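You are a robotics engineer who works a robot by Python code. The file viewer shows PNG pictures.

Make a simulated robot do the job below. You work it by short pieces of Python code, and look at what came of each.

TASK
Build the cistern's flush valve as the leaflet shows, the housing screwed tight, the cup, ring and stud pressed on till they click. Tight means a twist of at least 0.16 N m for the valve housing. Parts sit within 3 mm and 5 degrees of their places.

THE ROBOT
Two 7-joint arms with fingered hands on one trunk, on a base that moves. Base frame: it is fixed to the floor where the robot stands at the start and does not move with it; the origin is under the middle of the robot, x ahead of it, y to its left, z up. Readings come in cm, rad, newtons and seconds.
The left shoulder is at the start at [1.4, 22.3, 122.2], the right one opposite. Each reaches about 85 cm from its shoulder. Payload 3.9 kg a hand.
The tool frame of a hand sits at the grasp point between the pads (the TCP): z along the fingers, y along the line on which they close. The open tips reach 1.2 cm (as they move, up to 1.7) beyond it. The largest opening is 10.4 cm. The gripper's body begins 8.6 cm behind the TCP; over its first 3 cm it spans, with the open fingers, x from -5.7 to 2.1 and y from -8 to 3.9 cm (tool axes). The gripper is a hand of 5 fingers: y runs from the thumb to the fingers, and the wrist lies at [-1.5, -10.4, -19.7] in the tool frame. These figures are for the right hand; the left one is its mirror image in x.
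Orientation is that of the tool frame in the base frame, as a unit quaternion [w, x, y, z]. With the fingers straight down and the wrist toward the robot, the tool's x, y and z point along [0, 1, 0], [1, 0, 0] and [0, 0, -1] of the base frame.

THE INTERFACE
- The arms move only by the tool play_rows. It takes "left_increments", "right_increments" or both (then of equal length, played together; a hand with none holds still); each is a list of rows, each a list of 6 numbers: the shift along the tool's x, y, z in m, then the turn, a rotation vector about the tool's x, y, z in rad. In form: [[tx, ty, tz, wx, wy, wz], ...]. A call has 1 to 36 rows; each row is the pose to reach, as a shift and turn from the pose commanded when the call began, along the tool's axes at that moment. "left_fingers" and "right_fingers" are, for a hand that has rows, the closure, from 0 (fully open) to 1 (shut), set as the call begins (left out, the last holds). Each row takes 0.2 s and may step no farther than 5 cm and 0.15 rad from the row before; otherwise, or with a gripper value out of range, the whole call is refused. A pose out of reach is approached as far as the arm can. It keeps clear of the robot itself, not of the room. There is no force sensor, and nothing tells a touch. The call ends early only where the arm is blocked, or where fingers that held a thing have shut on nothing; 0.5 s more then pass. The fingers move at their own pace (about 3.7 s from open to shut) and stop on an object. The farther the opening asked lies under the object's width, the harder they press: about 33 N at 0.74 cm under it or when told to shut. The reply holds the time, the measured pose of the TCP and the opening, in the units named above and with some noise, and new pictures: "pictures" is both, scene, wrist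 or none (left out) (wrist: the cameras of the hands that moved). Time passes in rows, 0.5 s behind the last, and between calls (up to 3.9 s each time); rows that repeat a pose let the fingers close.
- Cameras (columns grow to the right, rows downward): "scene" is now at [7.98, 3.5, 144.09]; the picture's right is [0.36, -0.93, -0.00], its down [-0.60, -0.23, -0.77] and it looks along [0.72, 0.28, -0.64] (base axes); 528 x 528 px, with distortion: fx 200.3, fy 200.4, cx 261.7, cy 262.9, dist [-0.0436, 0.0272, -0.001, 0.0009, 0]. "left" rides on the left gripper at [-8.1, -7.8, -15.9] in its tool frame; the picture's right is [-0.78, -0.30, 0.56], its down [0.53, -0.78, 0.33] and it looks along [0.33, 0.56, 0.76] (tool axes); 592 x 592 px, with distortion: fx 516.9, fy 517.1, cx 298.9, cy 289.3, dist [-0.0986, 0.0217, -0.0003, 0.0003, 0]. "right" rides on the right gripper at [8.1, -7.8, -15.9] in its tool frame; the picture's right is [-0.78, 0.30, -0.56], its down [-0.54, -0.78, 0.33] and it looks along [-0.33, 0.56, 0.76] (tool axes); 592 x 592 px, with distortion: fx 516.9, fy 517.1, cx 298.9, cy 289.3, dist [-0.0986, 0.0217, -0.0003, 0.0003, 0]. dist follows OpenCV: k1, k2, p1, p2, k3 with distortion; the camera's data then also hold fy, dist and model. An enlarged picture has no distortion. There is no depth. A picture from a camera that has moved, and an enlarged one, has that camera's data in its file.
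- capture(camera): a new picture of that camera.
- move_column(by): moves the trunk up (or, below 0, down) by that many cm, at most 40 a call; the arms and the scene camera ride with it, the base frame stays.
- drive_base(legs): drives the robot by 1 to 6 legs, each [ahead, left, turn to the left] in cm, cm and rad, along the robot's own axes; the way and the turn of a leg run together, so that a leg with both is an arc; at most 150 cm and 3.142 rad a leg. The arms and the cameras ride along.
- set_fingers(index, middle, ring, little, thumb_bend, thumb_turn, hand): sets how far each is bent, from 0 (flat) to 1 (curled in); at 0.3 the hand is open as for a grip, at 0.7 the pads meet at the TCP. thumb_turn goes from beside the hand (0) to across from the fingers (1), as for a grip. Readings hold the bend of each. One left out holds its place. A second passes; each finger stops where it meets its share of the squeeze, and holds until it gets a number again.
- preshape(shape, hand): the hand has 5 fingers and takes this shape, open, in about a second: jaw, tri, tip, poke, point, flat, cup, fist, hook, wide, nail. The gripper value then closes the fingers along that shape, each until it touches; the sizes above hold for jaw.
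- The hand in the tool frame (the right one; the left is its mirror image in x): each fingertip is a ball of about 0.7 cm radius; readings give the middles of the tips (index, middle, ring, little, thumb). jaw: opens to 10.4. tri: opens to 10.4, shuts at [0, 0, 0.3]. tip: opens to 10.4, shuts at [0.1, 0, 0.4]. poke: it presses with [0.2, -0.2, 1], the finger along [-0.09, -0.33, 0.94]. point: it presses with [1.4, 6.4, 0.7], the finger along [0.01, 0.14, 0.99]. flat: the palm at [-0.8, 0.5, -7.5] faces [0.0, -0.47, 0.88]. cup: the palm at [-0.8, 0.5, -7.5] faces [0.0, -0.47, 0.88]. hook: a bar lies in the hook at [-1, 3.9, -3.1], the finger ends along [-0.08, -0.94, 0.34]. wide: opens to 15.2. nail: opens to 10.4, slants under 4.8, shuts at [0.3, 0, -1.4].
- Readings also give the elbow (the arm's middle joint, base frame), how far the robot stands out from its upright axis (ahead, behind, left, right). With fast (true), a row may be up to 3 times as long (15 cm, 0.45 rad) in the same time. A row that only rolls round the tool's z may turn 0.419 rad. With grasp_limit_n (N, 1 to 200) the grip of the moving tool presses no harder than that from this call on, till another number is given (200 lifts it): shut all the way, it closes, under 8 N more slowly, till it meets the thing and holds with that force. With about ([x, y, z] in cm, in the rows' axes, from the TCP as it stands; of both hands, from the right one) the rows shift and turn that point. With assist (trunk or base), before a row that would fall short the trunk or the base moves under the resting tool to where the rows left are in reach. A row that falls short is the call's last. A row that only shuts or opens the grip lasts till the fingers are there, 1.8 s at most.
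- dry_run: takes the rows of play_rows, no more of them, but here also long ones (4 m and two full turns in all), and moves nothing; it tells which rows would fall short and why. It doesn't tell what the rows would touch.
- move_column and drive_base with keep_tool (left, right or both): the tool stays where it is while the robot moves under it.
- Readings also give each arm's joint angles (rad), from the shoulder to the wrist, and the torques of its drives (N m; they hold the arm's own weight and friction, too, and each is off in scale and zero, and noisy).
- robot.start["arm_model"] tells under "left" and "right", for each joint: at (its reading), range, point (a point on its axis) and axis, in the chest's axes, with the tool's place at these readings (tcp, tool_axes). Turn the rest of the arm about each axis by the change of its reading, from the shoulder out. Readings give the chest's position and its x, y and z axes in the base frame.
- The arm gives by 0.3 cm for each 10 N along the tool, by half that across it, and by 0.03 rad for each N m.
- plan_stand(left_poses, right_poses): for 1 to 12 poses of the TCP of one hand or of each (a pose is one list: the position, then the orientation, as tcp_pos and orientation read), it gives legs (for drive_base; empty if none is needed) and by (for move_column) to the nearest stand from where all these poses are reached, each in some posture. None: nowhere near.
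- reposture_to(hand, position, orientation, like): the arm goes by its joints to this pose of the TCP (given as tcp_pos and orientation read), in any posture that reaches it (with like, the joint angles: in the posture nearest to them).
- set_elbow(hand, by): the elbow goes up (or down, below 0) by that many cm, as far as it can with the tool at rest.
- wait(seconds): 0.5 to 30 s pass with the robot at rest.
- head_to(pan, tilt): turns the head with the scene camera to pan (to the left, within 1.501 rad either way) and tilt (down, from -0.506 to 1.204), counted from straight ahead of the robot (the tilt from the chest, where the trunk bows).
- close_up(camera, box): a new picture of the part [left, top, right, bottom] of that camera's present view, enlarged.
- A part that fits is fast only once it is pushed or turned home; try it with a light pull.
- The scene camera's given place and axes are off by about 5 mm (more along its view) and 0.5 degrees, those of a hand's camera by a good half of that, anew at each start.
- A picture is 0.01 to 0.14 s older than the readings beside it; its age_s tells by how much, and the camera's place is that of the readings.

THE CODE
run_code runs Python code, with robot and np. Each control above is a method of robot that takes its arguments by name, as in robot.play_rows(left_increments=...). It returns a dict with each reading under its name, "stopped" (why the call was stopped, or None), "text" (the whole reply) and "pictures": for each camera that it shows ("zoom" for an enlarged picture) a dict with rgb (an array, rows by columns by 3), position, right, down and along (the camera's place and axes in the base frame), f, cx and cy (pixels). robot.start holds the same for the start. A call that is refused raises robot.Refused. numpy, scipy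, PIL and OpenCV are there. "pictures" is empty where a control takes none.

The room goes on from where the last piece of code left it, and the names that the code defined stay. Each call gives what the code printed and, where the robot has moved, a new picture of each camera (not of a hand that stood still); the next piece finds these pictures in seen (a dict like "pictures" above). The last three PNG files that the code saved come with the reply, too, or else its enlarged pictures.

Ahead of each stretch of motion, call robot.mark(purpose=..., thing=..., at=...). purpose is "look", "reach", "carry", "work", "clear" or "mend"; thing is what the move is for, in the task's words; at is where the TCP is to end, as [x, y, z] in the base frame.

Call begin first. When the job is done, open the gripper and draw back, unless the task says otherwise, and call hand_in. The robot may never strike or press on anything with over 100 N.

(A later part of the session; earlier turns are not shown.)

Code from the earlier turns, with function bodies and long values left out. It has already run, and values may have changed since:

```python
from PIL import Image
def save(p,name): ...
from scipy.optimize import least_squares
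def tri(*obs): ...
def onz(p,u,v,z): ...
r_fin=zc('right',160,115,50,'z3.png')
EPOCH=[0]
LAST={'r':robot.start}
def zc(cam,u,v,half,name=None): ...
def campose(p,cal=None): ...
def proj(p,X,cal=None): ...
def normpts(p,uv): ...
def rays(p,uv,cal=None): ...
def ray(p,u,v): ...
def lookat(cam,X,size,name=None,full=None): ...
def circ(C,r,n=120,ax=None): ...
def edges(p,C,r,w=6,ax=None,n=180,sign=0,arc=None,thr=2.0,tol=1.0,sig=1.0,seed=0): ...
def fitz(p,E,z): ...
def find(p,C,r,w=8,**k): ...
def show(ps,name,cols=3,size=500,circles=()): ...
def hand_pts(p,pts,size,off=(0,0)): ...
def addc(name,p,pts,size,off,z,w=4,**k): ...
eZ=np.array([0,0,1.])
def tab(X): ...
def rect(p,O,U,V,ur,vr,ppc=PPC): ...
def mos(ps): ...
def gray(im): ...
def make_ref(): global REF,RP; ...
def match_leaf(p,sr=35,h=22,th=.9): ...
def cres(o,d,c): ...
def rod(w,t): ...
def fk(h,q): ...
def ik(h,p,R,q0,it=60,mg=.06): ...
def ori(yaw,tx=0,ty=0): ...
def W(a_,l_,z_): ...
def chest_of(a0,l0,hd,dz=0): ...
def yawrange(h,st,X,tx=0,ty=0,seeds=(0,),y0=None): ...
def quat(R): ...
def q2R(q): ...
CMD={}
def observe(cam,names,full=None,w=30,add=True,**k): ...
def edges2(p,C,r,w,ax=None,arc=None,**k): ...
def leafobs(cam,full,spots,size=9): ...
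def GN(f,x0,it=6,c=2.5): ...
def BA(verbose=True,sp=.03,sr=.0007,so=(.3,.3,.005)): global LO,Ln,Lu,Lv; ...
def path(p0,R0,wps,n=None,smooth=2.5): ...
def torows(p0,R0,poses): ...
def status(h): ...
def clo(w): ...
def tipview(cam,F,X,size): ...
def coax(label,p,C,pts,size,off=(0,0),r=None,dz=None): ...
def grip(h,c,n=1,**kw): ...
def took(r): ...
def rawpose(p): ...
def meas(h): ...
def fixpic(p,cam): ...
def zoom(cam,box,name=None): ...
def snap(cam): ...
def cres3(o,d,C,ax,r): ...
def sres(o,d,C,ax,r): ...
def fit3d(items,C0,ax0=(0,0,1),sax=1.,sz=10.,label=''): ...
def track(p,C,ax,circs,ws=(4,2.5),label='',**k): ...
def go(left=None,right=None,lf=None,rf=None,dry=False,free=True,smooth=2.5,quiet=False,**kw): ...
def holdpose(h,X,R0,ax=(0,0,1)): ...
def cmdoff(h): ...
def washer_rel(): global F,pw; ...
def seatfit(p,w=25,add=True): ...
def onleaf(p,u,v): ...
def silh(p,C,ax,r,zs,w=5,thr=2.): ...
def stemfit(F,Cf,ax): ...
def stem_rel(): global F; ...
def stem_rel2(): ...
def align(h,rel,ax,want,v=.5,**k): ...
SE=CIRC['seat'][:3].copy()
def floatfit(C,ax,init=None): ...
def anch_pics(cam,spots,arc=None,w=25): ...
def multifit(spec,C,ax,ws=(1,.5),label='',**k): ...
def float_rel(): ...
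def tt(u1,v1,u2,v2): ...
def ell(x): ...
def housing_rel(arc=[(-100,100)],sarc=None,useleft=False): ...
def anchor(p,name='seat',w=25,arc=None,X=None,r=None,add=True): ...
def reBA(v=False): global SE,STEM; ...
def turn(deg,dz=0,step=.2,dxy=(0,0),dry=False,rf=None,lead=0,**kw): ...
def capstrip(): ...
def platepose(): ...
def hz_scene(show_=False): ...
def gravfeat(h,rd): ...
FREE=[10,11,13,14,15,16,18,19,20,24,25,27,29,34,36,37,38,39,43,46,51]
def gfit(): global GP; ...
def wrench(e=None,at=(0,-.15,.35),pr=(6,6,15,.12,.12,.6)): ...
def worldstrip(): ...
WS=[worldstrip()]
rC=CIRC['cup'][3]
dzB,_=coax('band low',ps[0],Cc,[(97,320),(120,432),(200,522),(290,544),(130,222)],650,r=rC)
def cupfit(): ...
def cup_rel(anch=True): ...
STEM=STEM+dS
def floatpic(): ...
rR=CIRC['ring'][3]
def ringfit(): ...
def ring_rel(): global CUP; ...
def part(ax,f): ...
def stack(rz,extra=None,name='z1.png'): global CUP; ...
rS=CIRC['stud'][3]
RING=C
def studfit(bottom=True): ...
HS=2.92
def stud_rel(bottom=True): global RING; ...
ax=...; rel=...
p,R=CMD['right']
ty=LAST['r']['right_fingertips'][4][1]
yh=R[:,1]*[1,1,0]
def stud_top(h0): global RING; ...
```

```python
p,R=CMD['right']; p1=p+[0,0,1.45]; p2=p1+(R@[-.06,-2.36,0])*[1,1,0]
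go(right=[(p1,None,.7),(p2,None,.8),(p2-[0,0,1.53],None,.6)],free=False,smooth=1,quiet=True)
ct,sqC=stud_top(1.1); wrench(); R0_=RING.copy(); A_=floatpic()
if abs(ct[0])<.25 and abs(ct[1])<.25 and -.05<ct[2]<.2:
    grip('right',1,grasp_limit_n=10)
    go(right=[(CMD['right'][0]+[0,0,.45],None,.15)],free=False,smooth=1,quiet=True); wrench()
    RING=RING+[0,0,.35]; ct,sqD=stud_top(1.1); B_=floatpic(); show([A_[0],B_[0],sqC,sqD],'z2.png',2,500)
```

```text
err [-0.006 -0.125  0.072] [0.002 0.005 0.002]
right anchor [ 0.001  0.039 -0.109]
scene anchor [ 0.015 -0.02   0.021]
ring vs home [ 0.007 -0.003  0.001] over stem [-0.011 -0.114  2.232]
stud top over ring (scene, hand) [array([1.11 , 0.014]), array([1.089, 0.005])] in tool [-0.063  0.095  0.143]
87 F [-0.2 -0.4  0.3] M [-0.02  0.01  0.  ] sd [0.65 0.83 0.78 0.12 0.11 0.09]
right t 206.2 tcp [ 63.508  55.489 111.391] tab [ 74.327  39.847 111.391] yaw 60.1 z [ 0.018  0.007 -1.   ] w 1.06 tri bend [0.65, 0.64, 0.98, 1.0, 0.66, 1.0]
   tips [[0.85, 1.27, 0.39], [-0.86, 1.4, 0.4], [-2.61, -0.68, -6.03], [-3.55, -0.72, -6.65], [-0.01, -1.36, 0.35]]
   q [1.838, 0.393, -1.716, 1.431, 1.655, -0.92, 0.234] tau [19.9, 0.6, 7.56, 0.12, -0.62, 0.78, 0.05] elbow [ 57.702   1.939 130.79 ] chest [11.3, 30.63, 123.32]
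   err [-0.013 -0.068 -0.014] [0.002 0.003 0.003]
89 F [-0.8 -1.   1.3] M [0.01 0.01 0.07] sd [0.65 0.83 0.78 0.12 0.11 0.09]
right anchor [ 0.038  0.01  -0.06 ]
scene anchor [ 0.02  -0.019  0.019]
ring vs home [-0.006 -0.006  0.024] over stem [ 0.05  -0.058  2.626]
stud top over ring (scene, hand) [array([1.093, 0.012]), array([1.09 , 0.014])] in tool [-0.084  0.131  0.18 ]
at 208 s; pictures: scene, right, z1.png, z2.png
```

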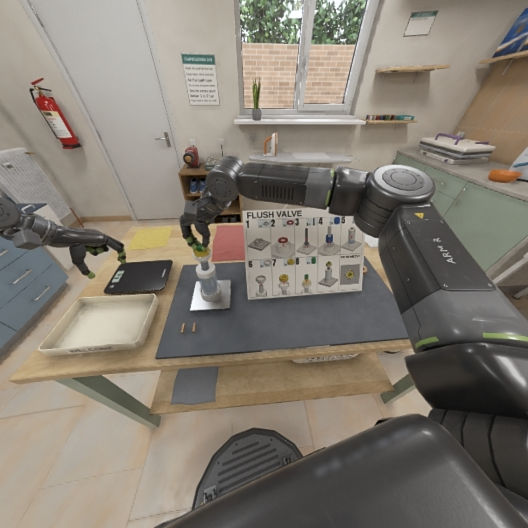

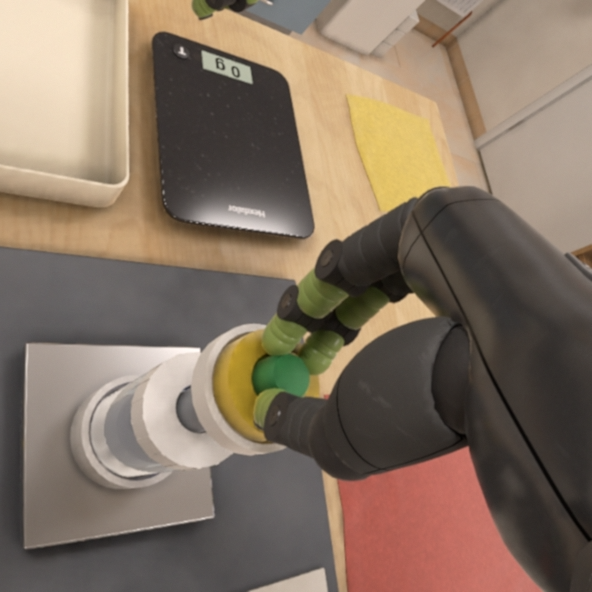

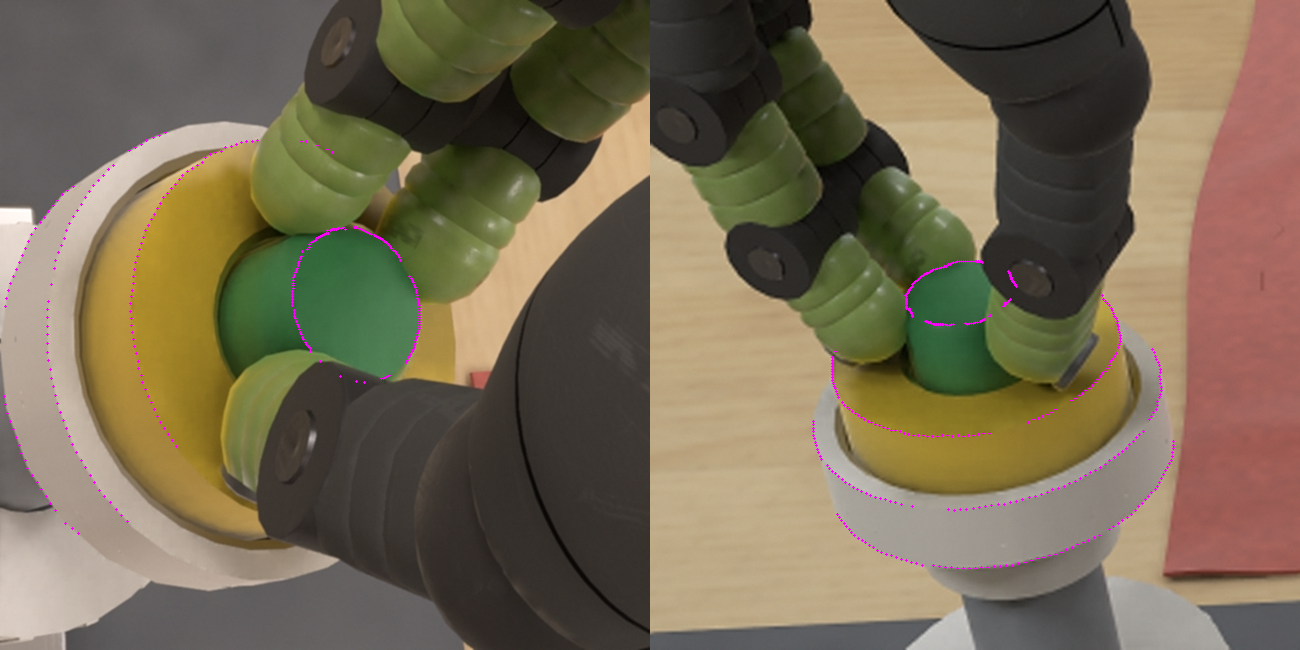

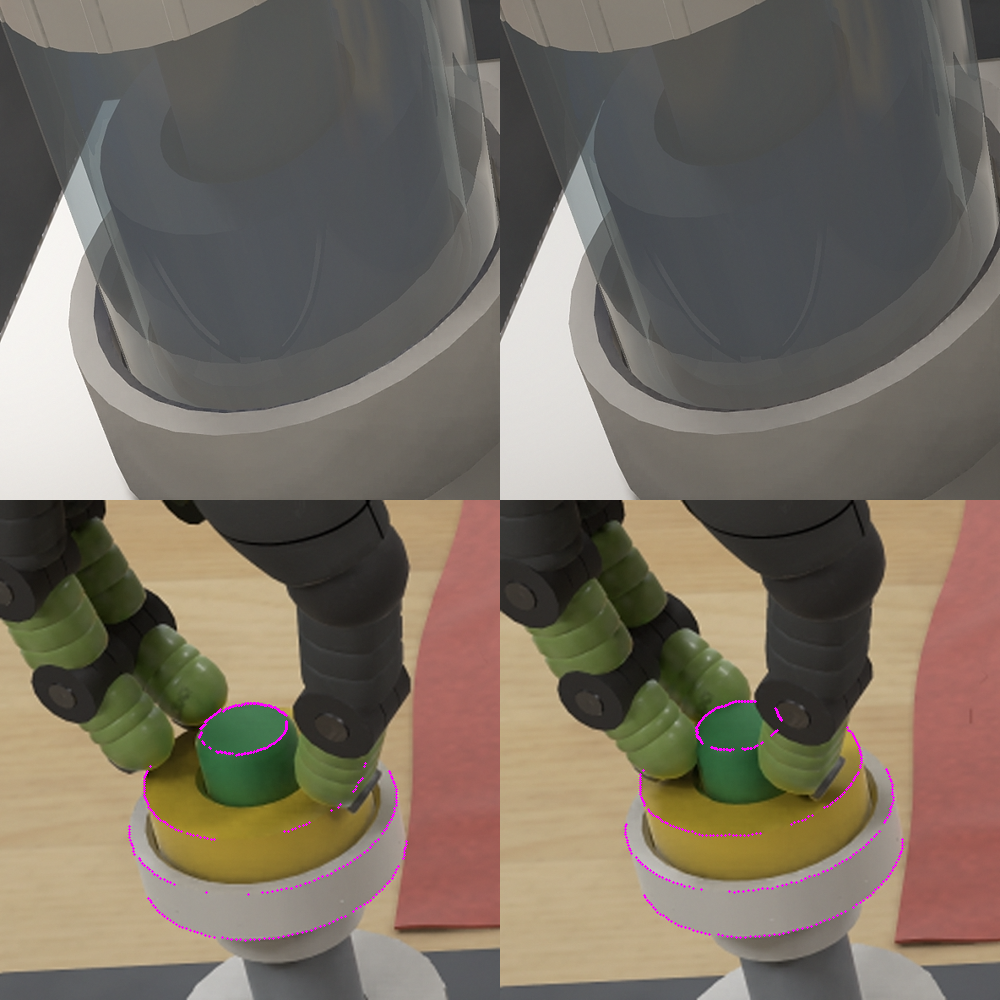

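```python
go(right=[(CMD['right'][0]+[-.04,0,-.47],None,.15)],free=False,smooth=1,quiet=True)
robot.mark(purpose='clear',thing='stud',at=W(60,14,117).tolist())
grip('right',clo(3.6),grasp_limit_n=200)
RING=R0_.copy()
go(right=[(CMD['right'][0]+[0,0,4],None,1.5),(W(60,14,117),ori(25),3.2)],rf=0)
(sa,sq,sw),_=anch_pics('scene',[(RING,3.8),(SE+[0,0,7],13)],arc=[(-90,90)],w=10)
for nm,r_,z0,arc in(('cup',rC,15.12,[(-100,100)]),('ring',rR,16.13,None),('stud',rS,17.23,None)):
    E=edges(sq,SE+[0,-.03,z0],r_,7,arc=arc,thr=.8); sq.setdefault('ov',[]).append(E); o,dd=rays(sq,E); t=np.cross(eZ,SE-o); t/=np.linalg.norm(t)
    print(nm,least_squares(lambda x:cres3(o,dd,SE+[0,0,x[0]]+x[1]*t,eZ,r_)/.01,[z0,0],loss='soft_l1').x)
hz_scene(); WS.append(worldstrip()); Image.fromarray(np.vstack(WS[-2:])).save('z2.png')
show([sw,sq,floatpic()[0],r_fin],'z1.png',2,600)
```

```text
err [-0.    -0.115  0.12 ] [0.001 0.005 0.003]
right t 210.4 tcp [ 63.494  55.585 111.257] tab [ 74.335  39.943 111.257] yaw 60.1 z [ 0.019  0.007 -1.   ] w 3.51 tri bend [0.56, 0.56, 0.95, 0.97, 0.56, 1.0]
   tips [[0.92, 2.47, 0.37], [-0.92, 2.58, 0.44], [-2.49, -0.67, -5.61], [-3.69, -0.82, -6.14], [-0.07, -2.65, 0.3]]
   q [1.834, 0.393, -1.712, 1.428, 1.651, -0.922, 0.232] tau [19.32, -0.35, 8.23, -0.4, -0.53, 0.79, 0.15] elbow [ 57.946   1.976 130.7  ] chest [11.32, 30.63, 123.32]
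right t 214.4 tcp [ 55.31   27.013 116.938] tab [ 59.956  13.932 116.938] yaw 25.2 z [-0.001  0.002 -1.   ] w 9.67 tri bend [0.3, 0.3, 0.95, 0.96, 0.34, 0.97]
   tips [[0.86, 5.92, 0.29], [-0.92, 5.92, 0.44], [-2.49, -0.67, -5.61], [-3.69, -0.82, -6.14], [-0.04, -6.0, 0.14]]
   q [2.265, 1.203, -1.778, 2.34, 1.534, -1.318, 0.948] tau [9.22, -5.88, 6.37, -1.32, -1.03, 0.52, 0.16] elbow [ 43.169 -20.792 131.51 ] chest [11.26, 30.42, 123.28]
   err [-0.028 -0.076 -0.062] [0.002 0.001 0.004]
scene anchor [ 0.013 -0.007  0.012]
cup [15.098 -0.054]
ring [16.109 -0.054]
stud [17.209 -0.054]
scene anchor [ 0.014 -0.018  0.014]
housing top over seat [9.313 9.336]
scene anchor [ 0.016 -0.016  0.011]
at 219 s; pictures: scene, right, z2.png, z1.png
```

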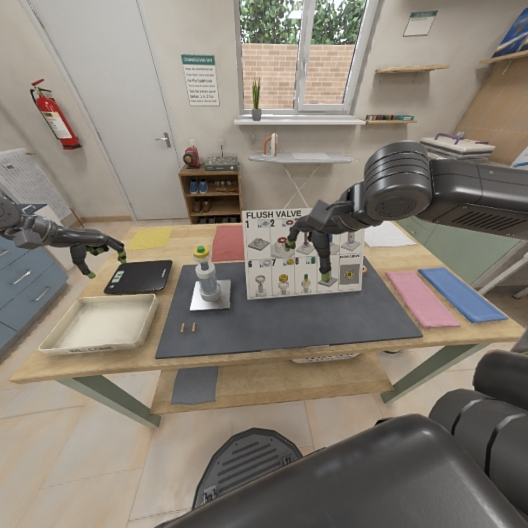

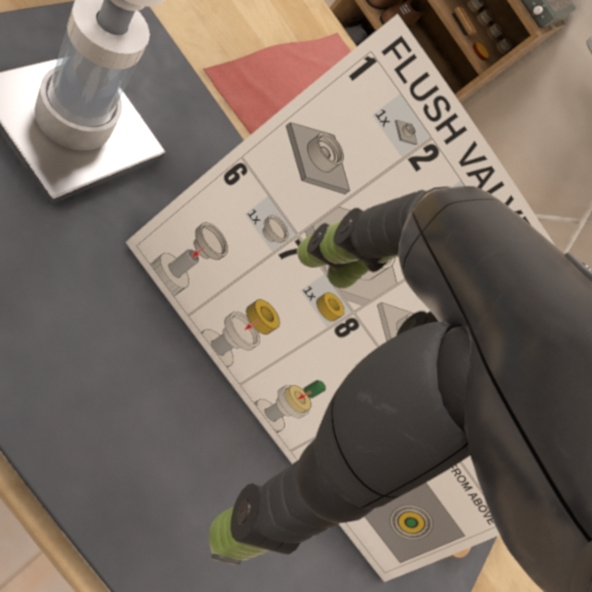

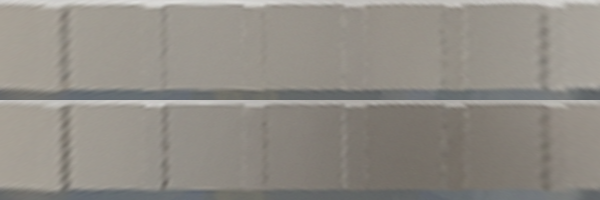

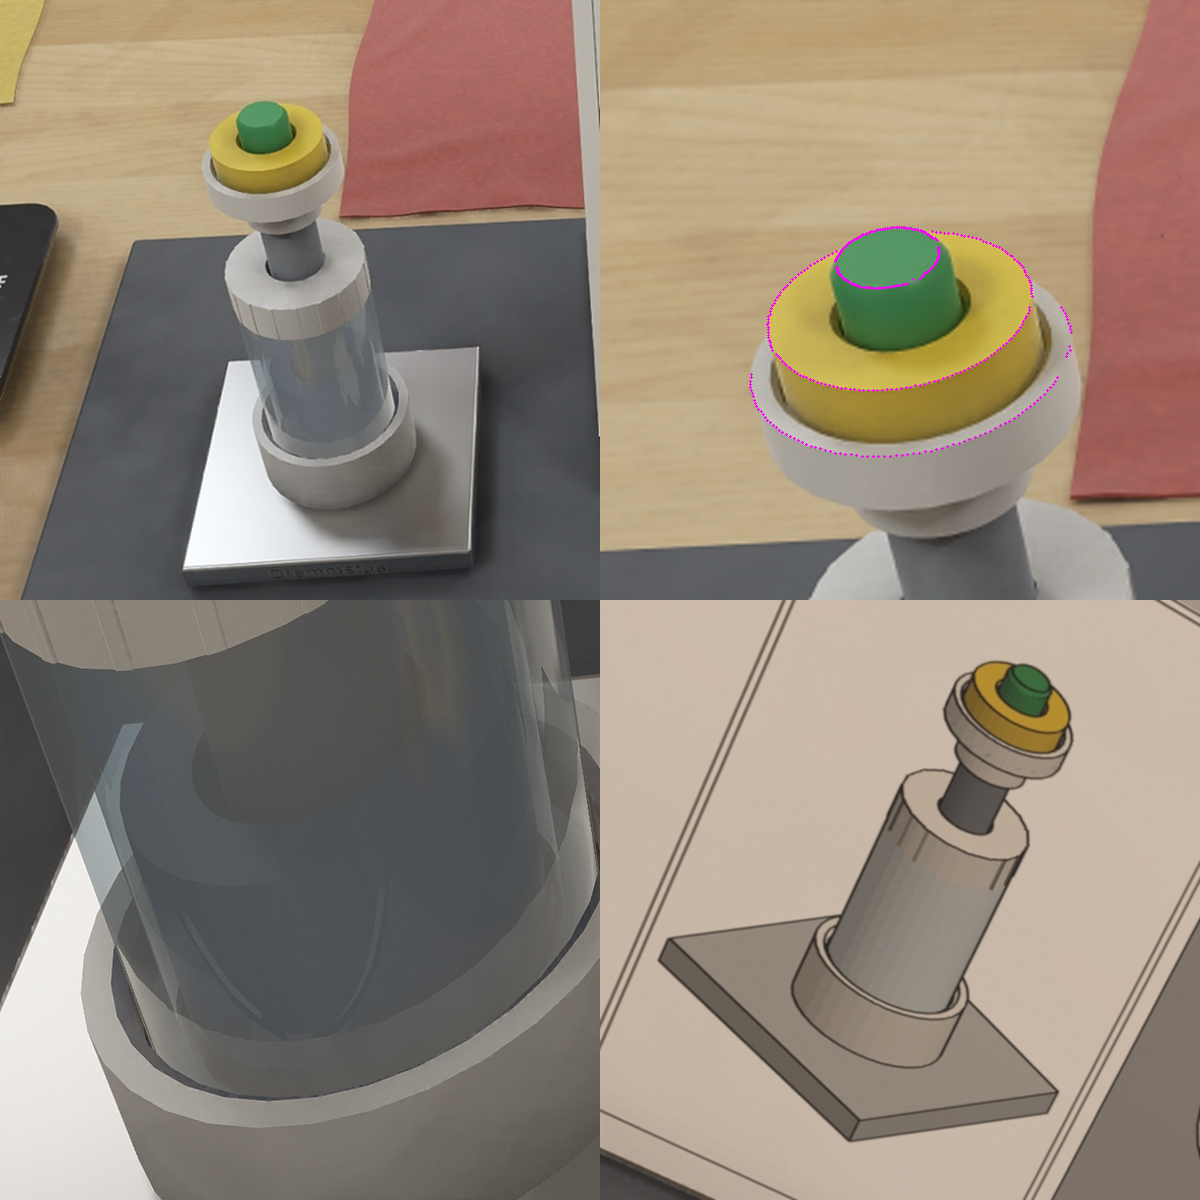

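Request:
hand_in()

```text
Handed in.
```

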